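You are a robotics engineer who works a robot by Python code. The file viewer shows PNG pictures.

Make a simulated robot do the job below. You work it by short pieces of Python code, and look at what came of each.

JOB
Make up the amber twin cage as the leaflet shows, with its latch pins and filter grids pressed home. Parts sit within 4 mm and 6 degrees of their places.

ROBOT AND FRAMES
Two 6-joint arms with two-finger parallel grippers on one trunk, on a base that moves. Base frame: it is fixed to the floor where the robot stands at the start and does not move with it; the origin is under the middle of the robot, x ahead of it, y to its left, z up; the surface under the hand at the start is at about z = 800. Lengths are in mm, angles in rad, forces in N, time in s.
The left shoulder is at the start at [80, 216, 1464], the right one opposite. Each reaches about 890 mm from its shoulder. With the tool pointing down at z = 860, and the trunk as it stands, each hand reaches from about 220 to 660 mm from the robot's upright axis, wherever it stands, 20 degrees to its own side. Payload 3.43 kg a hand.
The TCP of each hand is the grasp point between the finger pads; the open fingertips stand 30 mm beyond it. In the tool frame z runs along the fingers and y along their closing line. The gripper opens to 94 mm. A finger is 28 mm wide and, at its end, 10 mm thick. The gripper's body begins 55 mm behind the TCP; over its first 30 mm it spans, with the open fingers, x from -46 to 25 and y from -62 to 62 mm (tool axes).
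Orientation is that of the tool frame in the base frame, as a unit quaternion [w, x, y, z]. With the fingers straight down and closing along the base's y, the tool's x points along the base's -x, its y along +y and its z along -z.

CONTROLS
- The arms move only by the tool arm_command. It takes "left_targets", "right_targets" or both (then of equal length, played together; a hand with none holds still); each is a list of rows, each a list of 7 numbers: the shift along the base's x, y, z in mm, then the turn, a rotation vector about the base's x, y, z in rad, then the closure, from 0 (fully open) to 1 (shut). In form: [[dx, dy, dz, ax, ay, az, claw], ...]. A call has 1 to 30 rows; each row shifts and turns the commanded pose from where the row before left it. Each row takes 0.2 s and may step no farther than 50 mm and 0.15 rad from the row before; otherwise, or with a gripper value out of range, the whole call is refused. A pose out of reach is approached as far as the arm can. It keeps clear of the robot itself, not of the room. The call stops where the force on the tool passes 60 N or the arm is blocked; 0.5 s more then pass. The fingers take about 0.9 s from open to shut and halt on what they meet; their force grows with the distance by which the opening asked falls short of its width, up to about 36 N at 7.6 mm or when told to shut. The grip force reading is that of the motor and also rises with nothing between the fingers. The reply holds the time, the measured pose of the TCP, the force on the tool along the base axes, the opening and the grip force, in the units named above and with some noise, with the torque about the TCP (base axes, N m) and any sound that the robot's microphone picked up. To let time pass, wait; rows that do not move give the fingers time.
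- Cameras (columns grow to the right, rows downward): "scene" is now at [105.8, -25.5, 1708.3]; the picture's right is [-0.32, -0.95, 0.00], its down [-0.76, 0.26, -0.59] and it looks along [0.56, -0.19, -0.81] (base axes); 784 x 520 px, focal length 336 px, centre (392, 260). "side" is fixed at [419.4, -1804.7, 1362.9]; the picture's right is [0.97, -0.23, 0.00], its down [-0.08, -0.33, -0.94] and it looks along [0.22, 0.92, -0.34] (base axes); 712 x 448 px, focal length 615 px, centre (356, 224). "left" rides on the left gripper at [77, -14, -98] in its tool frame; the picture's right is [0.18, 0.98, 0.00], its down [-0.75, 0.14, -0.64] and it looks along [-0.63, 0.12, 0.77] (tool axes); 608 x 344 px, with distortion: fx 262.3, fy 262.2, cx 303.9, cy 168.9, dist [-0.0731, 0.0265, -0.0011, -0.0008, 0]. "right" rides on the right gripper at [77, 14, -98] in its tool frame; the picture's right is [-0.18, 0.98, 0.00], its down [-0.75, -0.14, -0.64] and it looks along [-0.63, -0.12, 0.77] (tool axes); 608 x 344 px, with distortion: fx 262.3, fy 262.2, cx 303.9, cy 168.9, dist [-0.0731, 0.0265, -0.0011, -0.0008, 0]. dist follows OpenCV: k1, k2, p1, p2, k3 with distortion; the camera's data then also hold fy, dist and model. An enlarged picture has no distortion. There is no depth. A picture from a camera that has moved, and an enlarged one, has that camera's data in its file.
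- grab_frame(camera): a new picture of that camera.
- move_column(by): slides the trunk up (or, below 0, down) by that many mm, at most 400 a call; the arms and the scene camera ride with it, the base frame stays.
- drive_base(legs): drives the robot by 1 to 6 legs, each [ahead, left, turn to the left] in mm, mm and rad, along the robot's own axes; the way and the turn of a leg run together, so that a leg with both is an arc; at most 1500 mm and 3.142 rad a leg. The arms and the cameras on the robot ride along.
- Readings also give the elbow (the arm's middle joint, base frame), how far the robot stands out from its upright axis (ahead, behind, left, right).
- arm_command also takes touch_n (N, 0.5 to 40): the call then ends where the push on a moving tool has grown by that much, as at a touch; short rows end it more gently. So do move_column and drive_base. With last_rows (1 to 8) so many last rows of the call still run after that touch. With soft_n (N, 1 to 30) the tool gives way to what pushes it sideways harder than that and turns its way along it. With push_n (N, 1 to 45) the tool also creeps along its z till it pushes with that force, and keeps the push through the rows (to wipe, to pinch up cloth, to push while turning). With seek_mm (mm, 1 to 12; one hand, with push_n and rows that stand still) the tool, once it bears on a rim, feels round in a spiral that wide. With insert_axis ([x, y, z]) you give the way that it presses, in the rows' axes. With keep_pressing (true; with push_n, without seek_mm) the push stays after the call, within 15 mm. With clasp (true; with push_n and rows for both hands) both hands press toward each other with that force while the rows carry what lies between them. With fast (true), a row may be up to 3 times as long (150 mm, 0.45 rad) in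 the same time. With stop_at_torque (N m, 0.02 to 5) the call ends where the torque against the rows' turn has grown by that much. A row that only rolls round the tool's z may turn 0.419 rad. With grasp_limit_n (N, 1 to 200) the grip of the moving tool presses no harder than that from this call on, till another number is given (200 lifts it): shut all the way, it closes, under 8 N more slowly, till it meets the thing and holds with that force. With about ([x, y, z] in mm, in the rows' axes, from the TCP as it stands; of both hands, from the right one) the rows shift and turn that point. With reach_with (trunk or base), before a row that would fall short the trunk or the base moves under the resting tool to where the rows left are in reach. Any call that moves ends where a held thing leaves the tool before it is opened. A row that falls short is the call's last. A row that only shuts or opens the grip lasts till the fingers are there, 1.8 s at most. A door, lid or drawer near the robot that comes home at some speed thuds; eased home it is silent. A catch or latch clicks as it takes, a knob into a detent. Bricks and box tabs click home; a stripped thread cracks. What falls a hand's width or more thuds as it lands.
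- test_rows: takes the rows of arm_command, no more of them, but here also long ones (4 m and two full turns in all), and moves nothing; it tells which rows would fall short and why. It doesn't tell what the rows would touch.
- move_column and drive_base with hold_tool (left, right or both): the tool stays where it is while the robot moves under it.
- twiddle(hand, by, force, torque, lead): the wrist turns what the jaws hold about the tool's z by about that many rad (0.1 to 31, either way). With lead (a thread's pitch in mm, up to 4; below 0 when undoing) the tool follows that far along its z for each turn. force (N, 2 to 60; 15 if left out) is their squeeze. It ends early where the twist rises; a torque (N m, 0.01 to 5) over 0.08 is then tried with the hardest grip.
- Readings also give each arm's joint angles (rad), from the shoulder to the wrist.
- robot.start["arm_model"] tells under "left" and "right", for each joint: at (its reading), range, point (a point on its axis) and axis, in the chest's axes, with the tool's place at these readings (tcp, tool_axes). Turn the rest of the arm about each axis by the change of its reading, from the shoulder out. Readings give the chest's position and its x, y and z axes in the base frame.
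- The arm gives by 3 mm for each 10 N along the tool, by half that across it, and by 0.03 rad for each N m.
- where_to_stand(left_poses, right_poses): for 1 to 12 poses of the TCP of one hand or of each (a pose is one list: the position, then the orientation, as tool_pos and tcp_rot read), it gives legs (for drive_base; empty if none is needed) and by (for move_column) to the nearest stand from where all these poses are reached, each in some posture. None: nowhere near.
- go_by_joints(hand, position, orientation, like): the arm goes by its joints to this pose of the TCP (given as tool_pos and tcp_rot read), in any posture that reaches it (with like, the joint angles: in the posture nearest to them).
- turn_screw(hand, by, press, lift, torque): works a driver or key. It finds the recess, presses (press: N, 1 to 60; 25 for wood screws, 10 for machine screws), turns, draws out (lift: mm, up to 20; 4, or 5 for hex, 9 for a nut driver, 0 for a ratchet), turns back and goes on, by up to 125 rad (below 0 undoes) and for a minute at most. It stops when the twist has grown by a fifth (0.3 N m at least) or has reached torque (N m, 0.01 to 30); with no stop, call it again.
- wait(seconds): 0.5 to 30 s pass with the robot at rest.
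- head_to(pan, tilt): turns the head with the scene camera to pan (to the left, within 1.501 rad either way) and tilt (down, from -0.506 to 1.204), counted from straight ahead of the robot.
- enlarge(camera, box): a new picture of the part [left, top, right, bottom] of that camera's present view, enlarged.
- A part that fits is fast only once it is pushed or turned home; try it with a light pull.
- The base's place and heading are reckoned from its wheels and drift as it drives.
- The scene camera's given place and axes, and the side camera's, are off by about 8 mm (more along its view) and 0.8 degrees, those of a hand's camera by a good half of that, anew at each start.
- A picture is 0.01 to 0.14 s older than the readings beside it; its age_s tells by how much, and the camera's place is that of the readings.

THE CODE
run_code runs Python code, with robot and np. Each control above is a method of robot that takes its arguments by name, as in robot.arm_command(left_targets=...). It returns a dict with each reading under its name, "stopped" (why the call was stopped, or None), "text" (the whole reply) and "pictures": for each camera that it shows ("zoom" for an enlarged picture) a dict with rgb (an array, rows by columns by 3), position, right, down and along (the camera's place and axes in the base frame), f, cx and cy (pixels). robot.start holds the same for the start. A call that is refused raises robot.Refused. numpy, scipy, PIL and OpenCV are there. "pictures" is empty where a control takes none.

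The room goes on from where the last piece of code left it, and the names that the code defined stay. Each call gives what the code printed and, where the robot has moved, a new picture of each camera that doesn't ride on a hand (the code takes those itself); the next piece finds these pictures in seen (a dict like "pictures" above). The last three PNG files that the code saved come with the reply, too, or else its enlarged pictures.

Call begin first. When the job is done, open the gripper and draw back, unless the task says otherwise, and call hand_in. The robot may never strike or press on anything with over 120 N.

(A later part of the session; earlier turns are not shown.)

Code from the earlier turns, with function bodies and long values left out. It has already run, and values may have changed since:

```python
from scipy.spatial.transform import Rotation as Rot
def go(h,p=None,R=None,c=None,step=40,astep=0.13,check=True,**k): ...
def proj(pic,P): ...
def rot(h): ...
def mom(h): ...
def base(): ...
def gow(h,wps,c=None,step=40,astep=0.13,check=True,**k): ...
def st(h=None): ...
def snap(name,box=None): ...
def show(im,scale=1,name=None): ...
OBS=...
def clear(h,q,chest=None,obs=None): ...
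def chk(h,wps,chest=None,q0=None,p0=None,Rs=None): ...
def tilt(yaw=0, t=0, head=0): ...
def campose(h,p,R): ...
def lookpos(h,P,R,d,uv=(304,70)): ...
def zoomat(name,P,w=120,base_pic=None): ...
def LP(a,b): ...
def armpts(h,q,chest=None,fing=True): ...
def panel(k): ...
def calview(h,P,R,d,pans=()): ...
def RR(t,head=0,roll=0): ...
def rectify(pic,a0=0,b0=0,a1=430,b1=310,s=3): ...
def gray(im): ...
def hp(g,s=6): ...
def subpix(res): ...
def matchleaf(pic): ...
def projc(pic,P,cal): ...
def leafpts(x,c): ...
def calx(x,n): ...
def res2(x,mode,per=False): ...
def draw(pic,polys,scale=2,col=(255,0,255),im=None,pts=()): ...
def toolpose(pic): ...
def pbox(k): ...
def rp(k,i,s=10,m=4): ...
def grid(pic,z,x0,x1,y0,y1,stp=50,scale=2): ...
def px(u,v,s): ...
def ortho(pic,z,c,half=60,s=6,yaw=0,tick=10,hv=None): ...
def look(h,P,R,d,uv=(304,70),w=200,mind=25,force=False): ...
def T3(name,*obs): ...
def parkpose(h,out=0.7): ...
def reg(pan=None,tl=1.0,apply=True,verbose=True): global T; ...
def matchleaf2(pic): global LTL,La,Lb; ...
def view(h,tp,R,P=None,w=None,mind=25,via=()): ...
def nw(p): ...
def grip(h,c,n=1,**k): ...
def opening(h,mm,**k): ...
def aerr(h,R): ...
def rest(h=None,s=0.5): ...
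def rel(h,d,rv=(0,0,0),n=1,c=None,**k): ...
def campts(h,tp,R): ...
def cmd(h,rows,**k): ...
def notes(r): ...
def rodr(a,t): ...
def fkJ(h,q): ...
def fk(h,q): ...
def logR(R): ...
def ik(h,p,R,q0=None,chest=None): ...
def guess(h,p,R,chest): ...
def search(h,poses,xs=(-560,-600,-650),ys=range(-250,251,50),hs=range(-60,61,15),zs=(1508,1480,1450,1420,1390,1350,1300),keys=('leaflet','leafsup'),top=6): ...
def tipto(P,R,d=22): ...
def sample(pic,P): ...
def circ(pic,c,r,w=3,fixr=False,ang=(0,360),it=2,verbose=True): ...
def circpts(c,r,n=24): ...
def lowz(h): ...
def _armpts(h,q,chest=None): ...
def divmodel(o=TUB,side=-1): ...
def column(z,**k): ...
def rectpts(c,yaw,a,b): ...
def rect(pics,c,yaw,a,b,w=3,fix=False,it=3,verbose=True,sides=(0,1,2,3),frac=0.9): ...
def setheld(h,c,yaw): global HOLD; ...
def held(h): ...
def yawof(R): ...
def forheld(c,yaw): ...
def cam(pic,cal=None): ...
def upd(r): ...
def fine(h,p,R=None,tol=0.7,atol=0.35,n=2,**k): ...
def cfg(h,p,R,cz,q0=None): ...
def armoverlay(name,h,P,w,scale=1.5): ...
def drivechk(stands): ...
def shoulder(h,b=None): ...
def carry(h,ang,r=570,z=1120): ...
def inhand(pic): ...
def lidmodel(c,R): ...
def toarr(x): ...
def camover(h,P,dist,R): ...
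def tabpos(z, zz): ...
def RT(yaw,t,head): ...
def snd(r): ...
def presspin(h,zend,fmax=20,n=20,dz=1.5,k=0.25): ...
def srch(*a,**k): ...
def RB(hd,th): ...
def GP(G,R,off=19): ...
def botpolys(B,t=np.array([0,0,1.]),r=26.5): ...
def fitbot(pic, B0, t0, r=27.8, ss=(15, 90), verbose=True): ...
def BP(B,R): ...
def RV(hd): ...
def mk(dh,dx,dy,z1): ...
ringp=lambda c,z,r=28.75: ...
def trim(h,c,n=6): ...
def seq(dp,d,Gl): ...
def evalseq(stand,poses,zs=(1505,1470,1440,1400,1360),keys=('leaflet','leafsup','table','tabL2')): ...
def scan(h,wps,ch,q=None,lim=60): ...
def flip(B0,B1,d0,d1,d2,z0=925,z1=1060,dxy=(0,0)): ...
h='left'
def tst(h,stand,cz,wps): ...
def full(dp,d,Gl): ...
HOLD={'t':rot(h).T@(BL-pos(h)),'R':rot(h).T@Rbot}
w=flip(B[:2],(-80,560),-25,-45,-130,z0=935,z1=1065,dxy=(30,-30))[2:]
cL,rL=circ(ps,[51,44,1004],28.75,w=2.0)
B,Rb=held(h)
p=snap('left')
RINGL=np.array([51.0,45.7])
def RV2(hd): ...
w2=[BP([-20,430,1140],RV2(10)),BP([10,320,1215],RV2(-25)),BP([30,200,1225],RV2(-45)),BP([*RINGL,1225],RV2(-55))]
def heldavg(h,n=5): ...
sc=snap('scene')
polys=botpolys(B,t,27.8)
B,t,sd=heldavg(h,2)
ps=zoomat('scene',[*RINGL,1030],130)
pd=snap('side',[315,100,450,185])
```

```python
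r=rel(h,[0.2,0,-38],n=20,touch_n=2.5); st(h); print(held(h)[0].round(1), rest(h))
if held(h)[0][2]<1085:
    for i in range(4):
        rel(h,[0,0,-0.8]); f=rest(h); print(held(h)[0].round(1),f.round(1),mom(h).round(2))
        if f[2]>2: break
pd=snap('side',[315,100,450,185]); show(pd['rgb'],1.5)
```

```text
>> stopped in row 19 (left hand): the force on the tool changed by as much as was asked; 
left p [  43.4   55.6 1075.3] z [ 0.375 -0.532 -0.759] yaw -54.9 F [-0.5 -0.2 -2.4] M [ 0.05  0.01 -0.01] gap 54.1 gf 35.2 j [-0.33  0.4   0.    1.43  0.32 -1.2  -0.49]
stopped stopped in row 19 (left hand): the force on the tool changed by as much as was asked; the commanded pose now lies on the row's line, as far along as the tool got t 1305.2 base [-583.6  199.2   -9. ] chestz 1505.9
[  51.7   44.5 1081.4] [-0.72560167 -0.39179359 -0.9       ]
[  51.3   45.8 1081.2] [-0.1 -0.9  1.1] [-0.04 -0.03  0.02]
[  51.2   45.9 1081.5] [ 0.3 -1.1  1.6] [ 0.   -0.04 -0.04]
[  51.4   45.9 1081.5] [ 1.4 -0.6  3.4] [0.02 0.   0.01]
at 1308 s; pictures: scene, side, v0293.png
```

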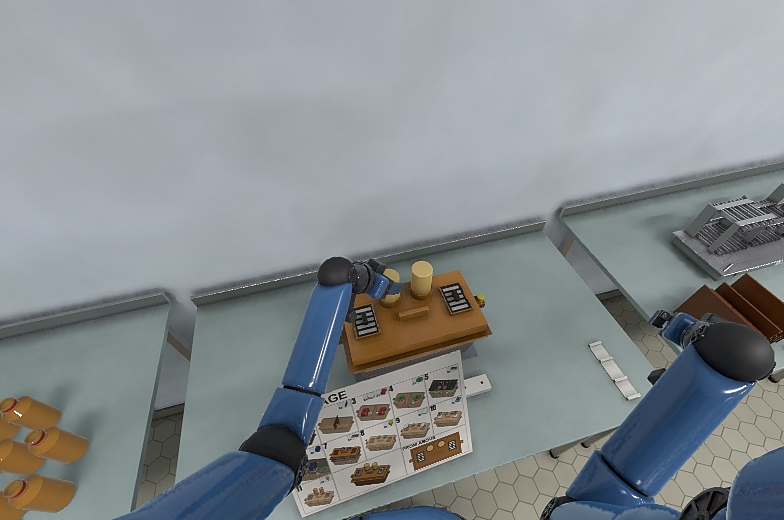

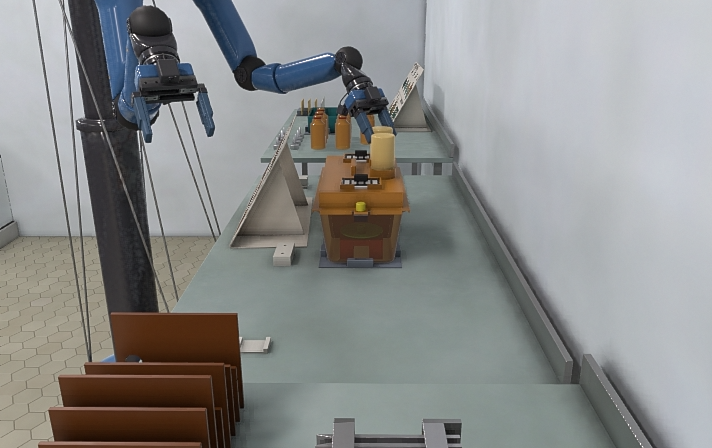

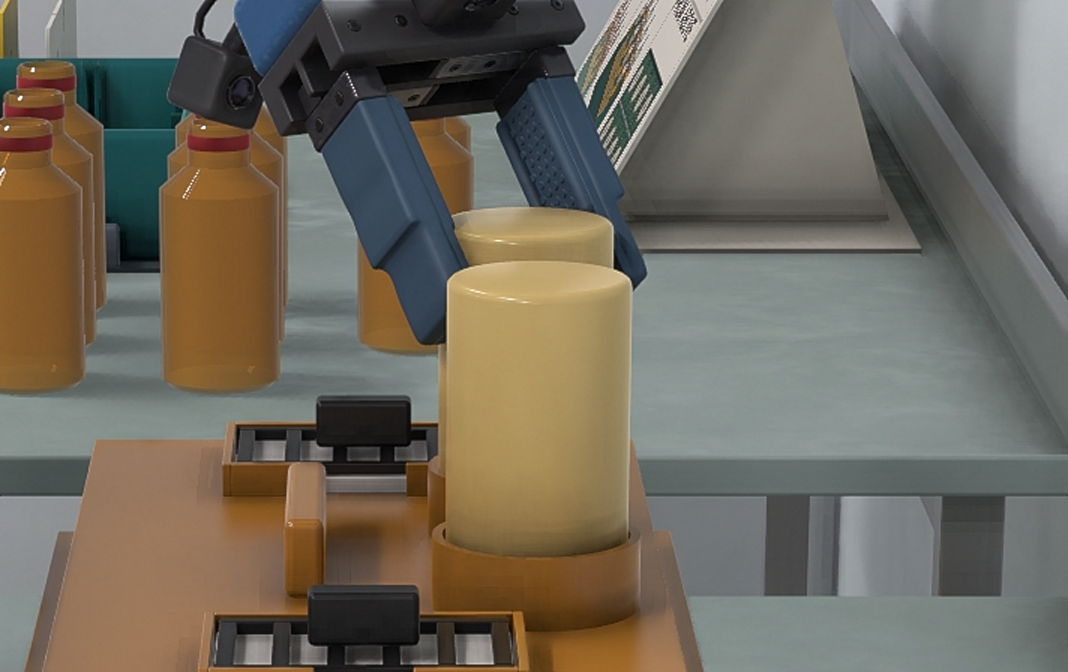

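```python
rel(h,[0,0,1.5]); opening(h,62); opening(h,72); rest(s=0.5); st(h)
z=rot(h)[:,2]
r=rel(h,-z*40+np.array([0,0,25]),n=4,touch_n=4); r=rel(h,-z*60+np.array([0,0,15]),n=3); st(h)
OBS['botL2']=([51,45,1035],[29,29,47],np.eye(3))
p=snap('left'); show(p['rgb'][::-1,::-1],2)
pp,Rp=parkpose('left',0.8); wps=[(np.array([-30,330,1210.]),RV(-15)),(pp,Rp)]; print(pp.round(),chk(h,wps))
r=gow(h,wps); grip(h,0); st(h)
ps=zoomat('scene',[0,0,980],200); show(ps['rgb'],1.5)
pd=snap('side',[285,120,445,275]); show(pd['rgb'],1.5)
```

```text
left p [  42.9   57.2 1075.5] z [ 0.373 -0.532 -0.76 ] yaw -54.9 F [ 0.4 -0.6 -0.5] M [ 0.04  0.01 -0.04] gap 71.9 gf 0.0 j [-0.33  0.4   0.    1.43  0.32 -1.2  -0.49]
stopped None t 1311.6 base [-583.6  199.2   -9. ] chestz 1506.2
left p [   4.9  109.1 1190.5] z [ 0.373 -0.532 -0.76 ] yaw -54.9 F [0.2 0.4 0.1] M [-0.01 -0.01 -0.03] gap 71.9 gf 0.0 j [-0.26  0.36  0.    1.88  0.34 -1.6  -0.42]
stopped None t 1315.5 base [-583.6  199.2   -9. ] chestz 1506.2
[-103.  669. 1180.] (0.0, {}, array([ 0.8 ,  0.05,  0.  ,  2.25,  0.  , -1.55, -0.  ]))
left p [-100.3  670.4 1180.6] z [ 0.542  0.414 -0.731] yaw 37.2 F [0.3 0.1 0. ] M [-0.01  0.01  0.01] gap 93.9 gf 0.1 j [ 0.8   0.06  0.    2.24 -0.   -1.55  0.  ]
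stopped None t 1319.9 base [-583.6  199.2   -9. ] chestz 1506.2
at 1320 s; pictures: scene, side, v0294.png, v0295.png, v0296.png
```

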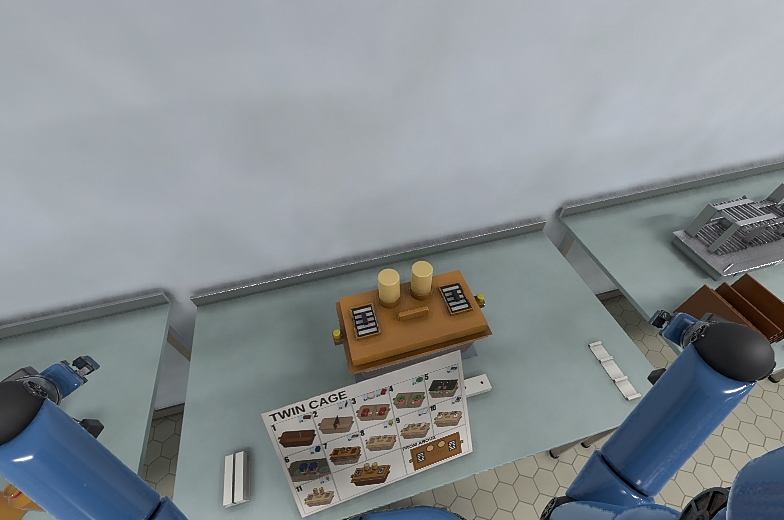

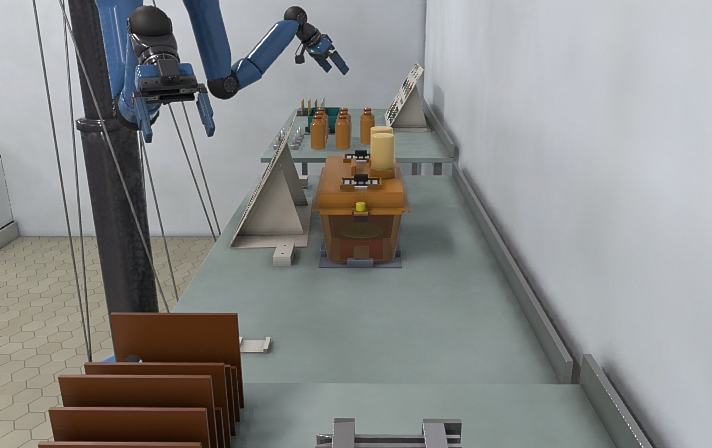

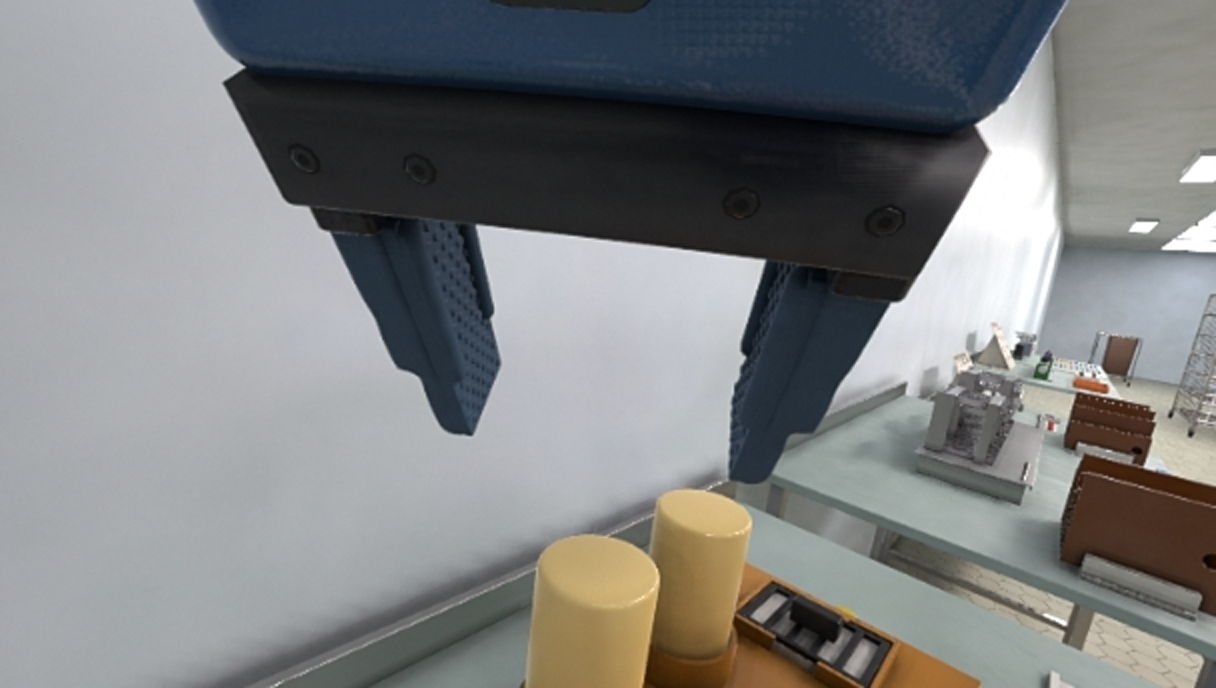

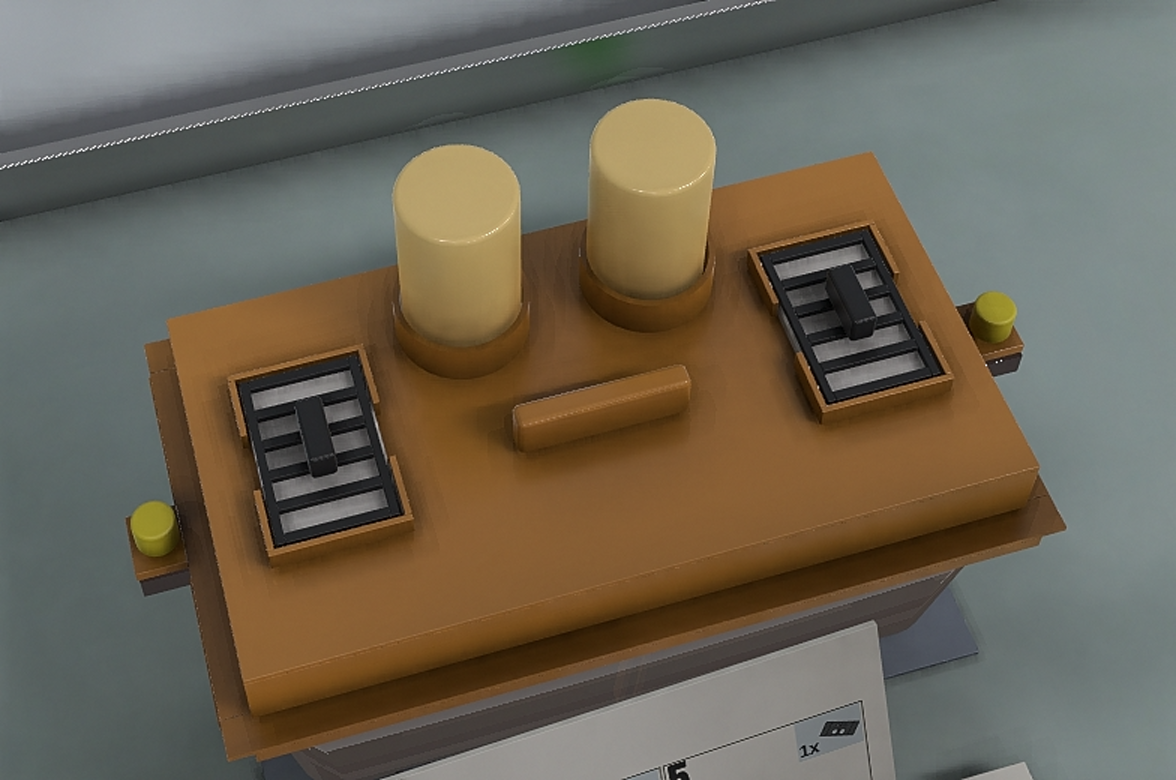

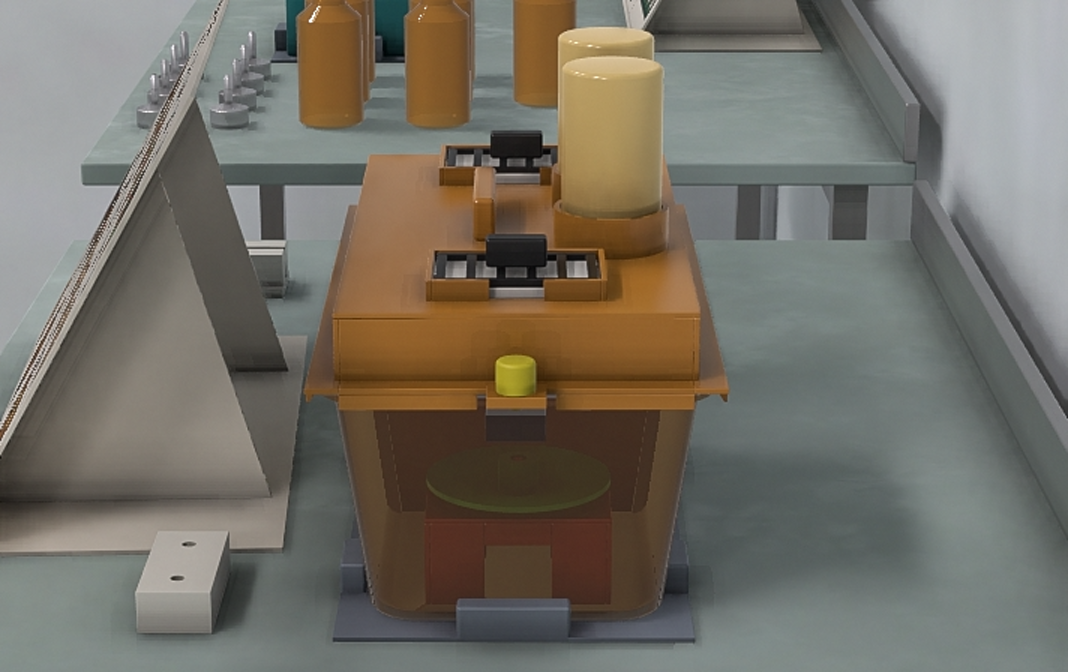

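```python
upd(robot.head_to(pan=-0.1,tilt=1.2)); rest(s=0.5)
sc=snap('scene'); uv=proj(sc,[LP(0,0),LP(427,0),LP(0,308),LP(427,308)]); print(uv.round())
l,t=uv.min(0)-4; r_,b_=uv.max(0)+4
pic=snap('scene',[l,t,r_,b_]); show(pic['rgb'],1.6)
pic=snap('scene',[l+(r_-l)*0.3,t+(b_-t)*0.42,r_,b_-(b_-t)*0.1]); show(pic['rgb'],1.6)
ps=zoomat('scene',[0,0,980],210); show(ortho(ps,979,[0,0],half=130,hv=230,s=2.8,tick=50),1)
```

```text
[[266. 269.]
 [460. 210.]
 [314. 354.]
 [464. 304.]]
at 1322 s; pictures: scene, side, v0297.png, v0298.png, v0299.png
```

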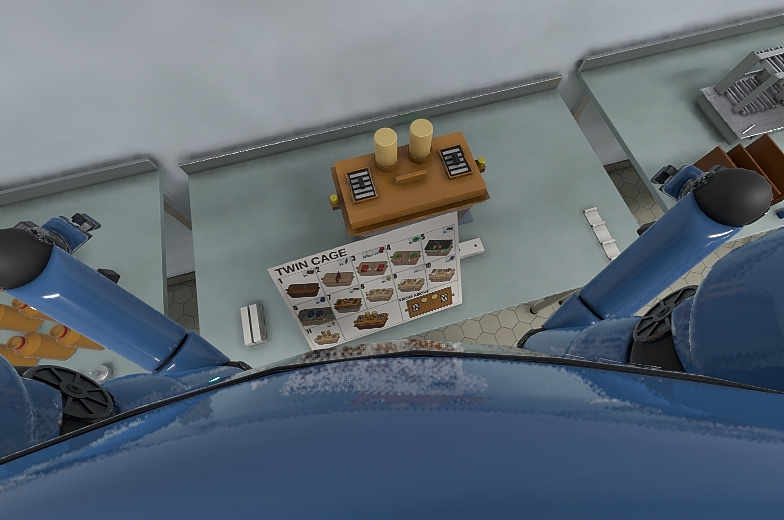

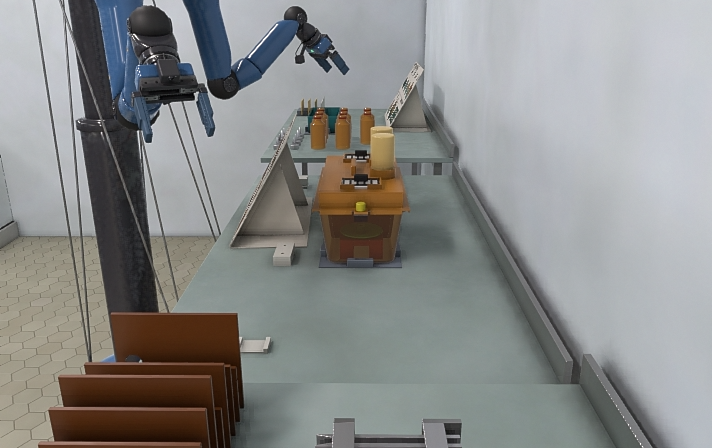

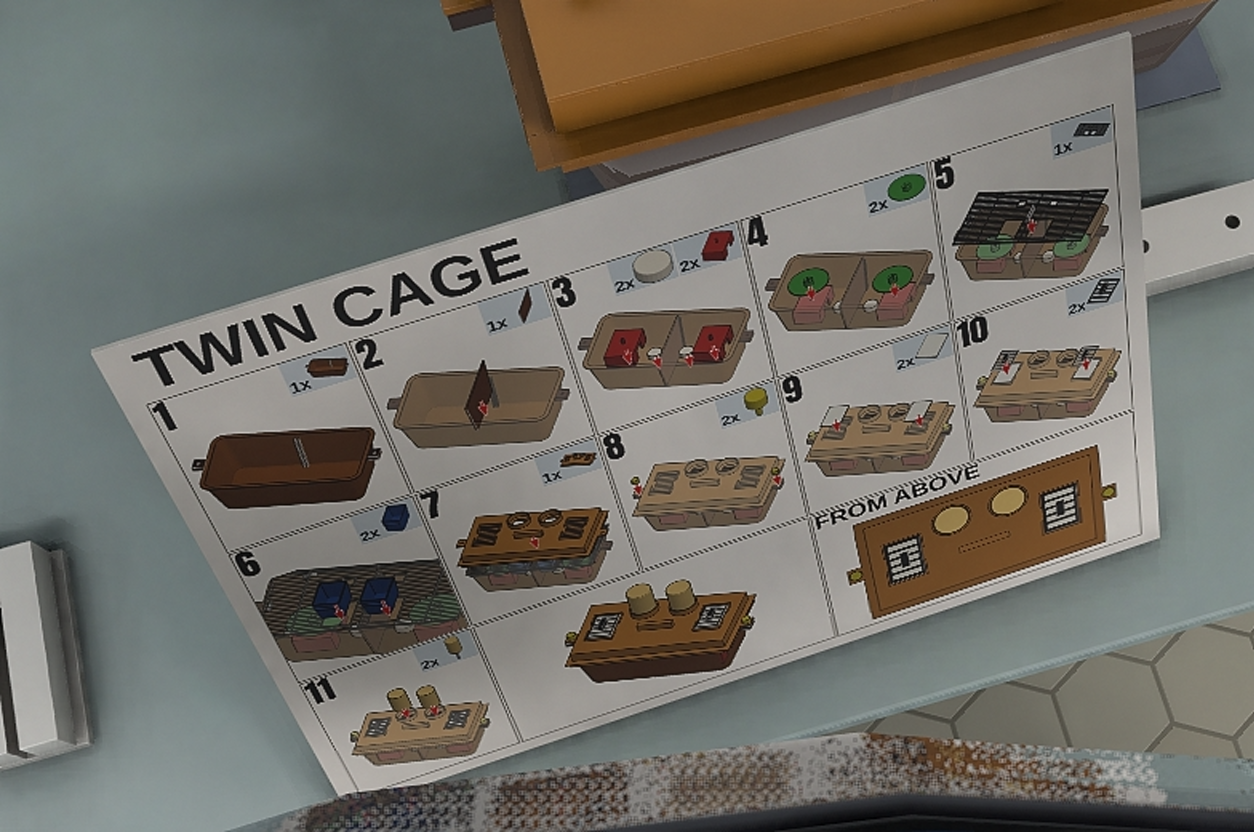

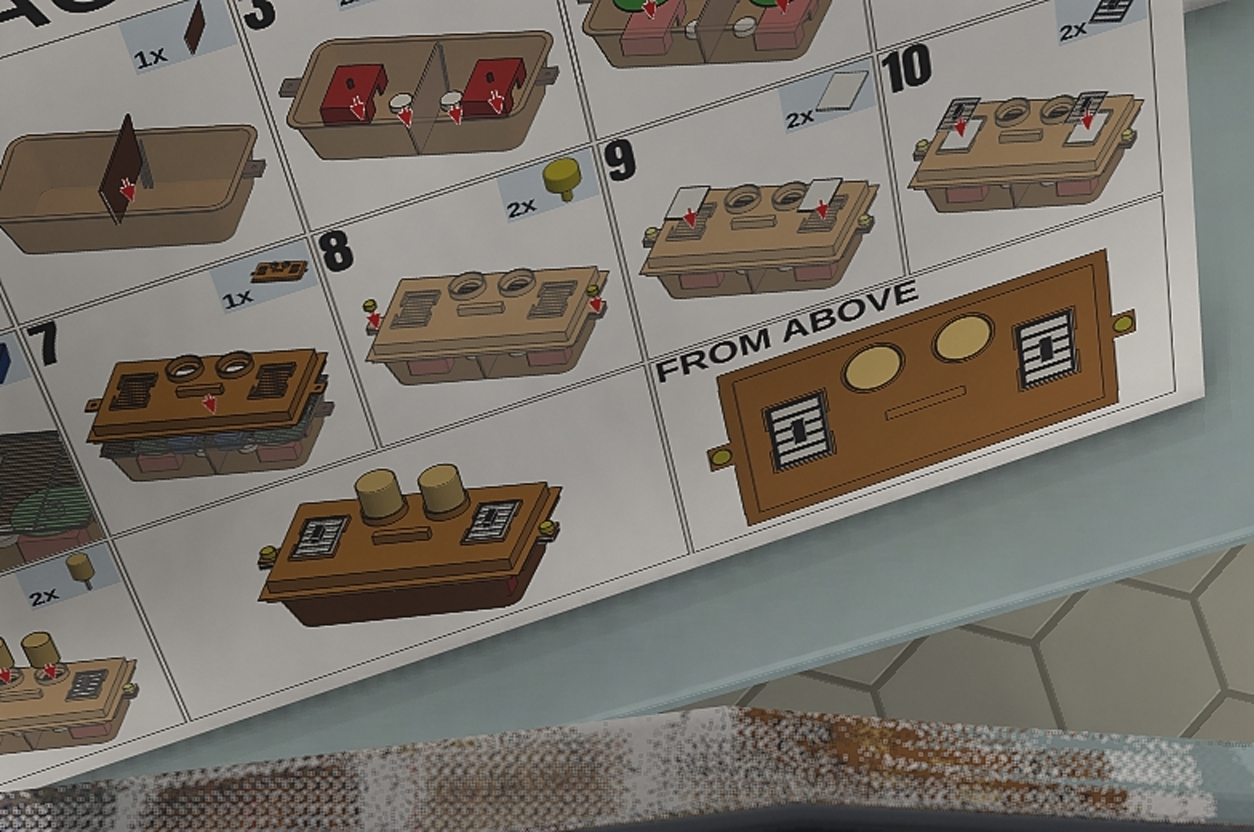

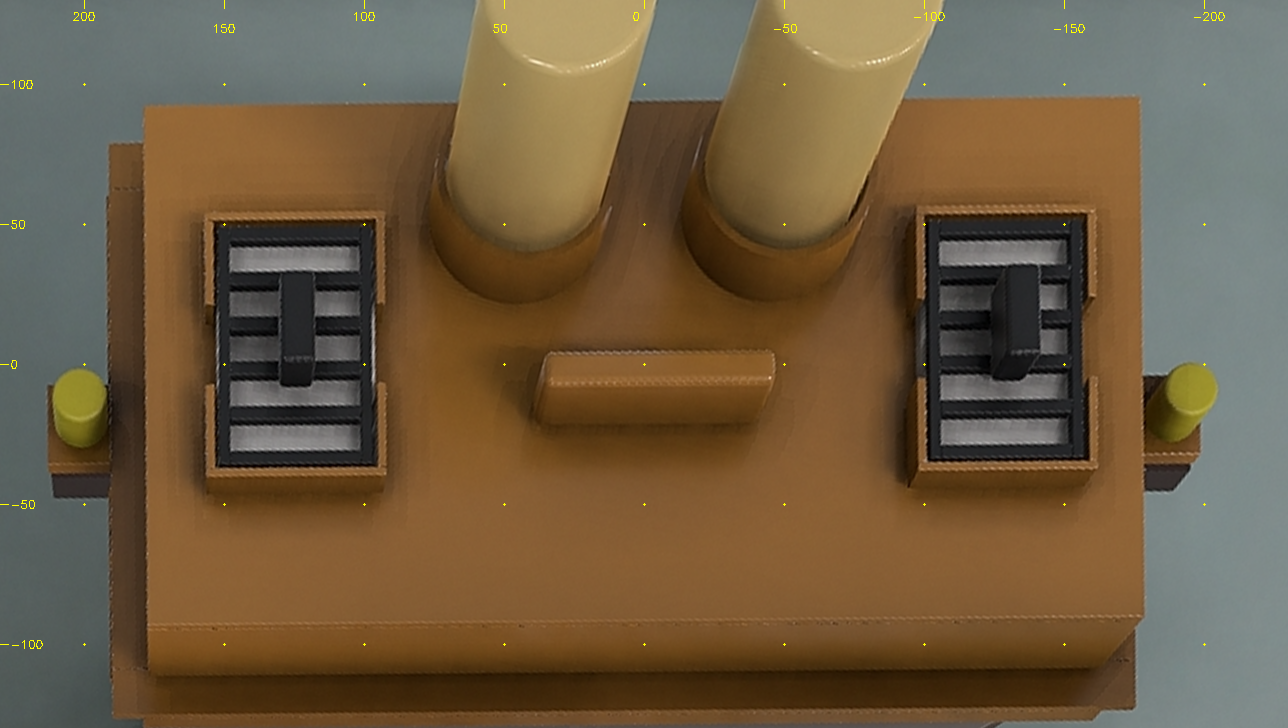

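Request:
hand_in()

```text
Handed in.
```

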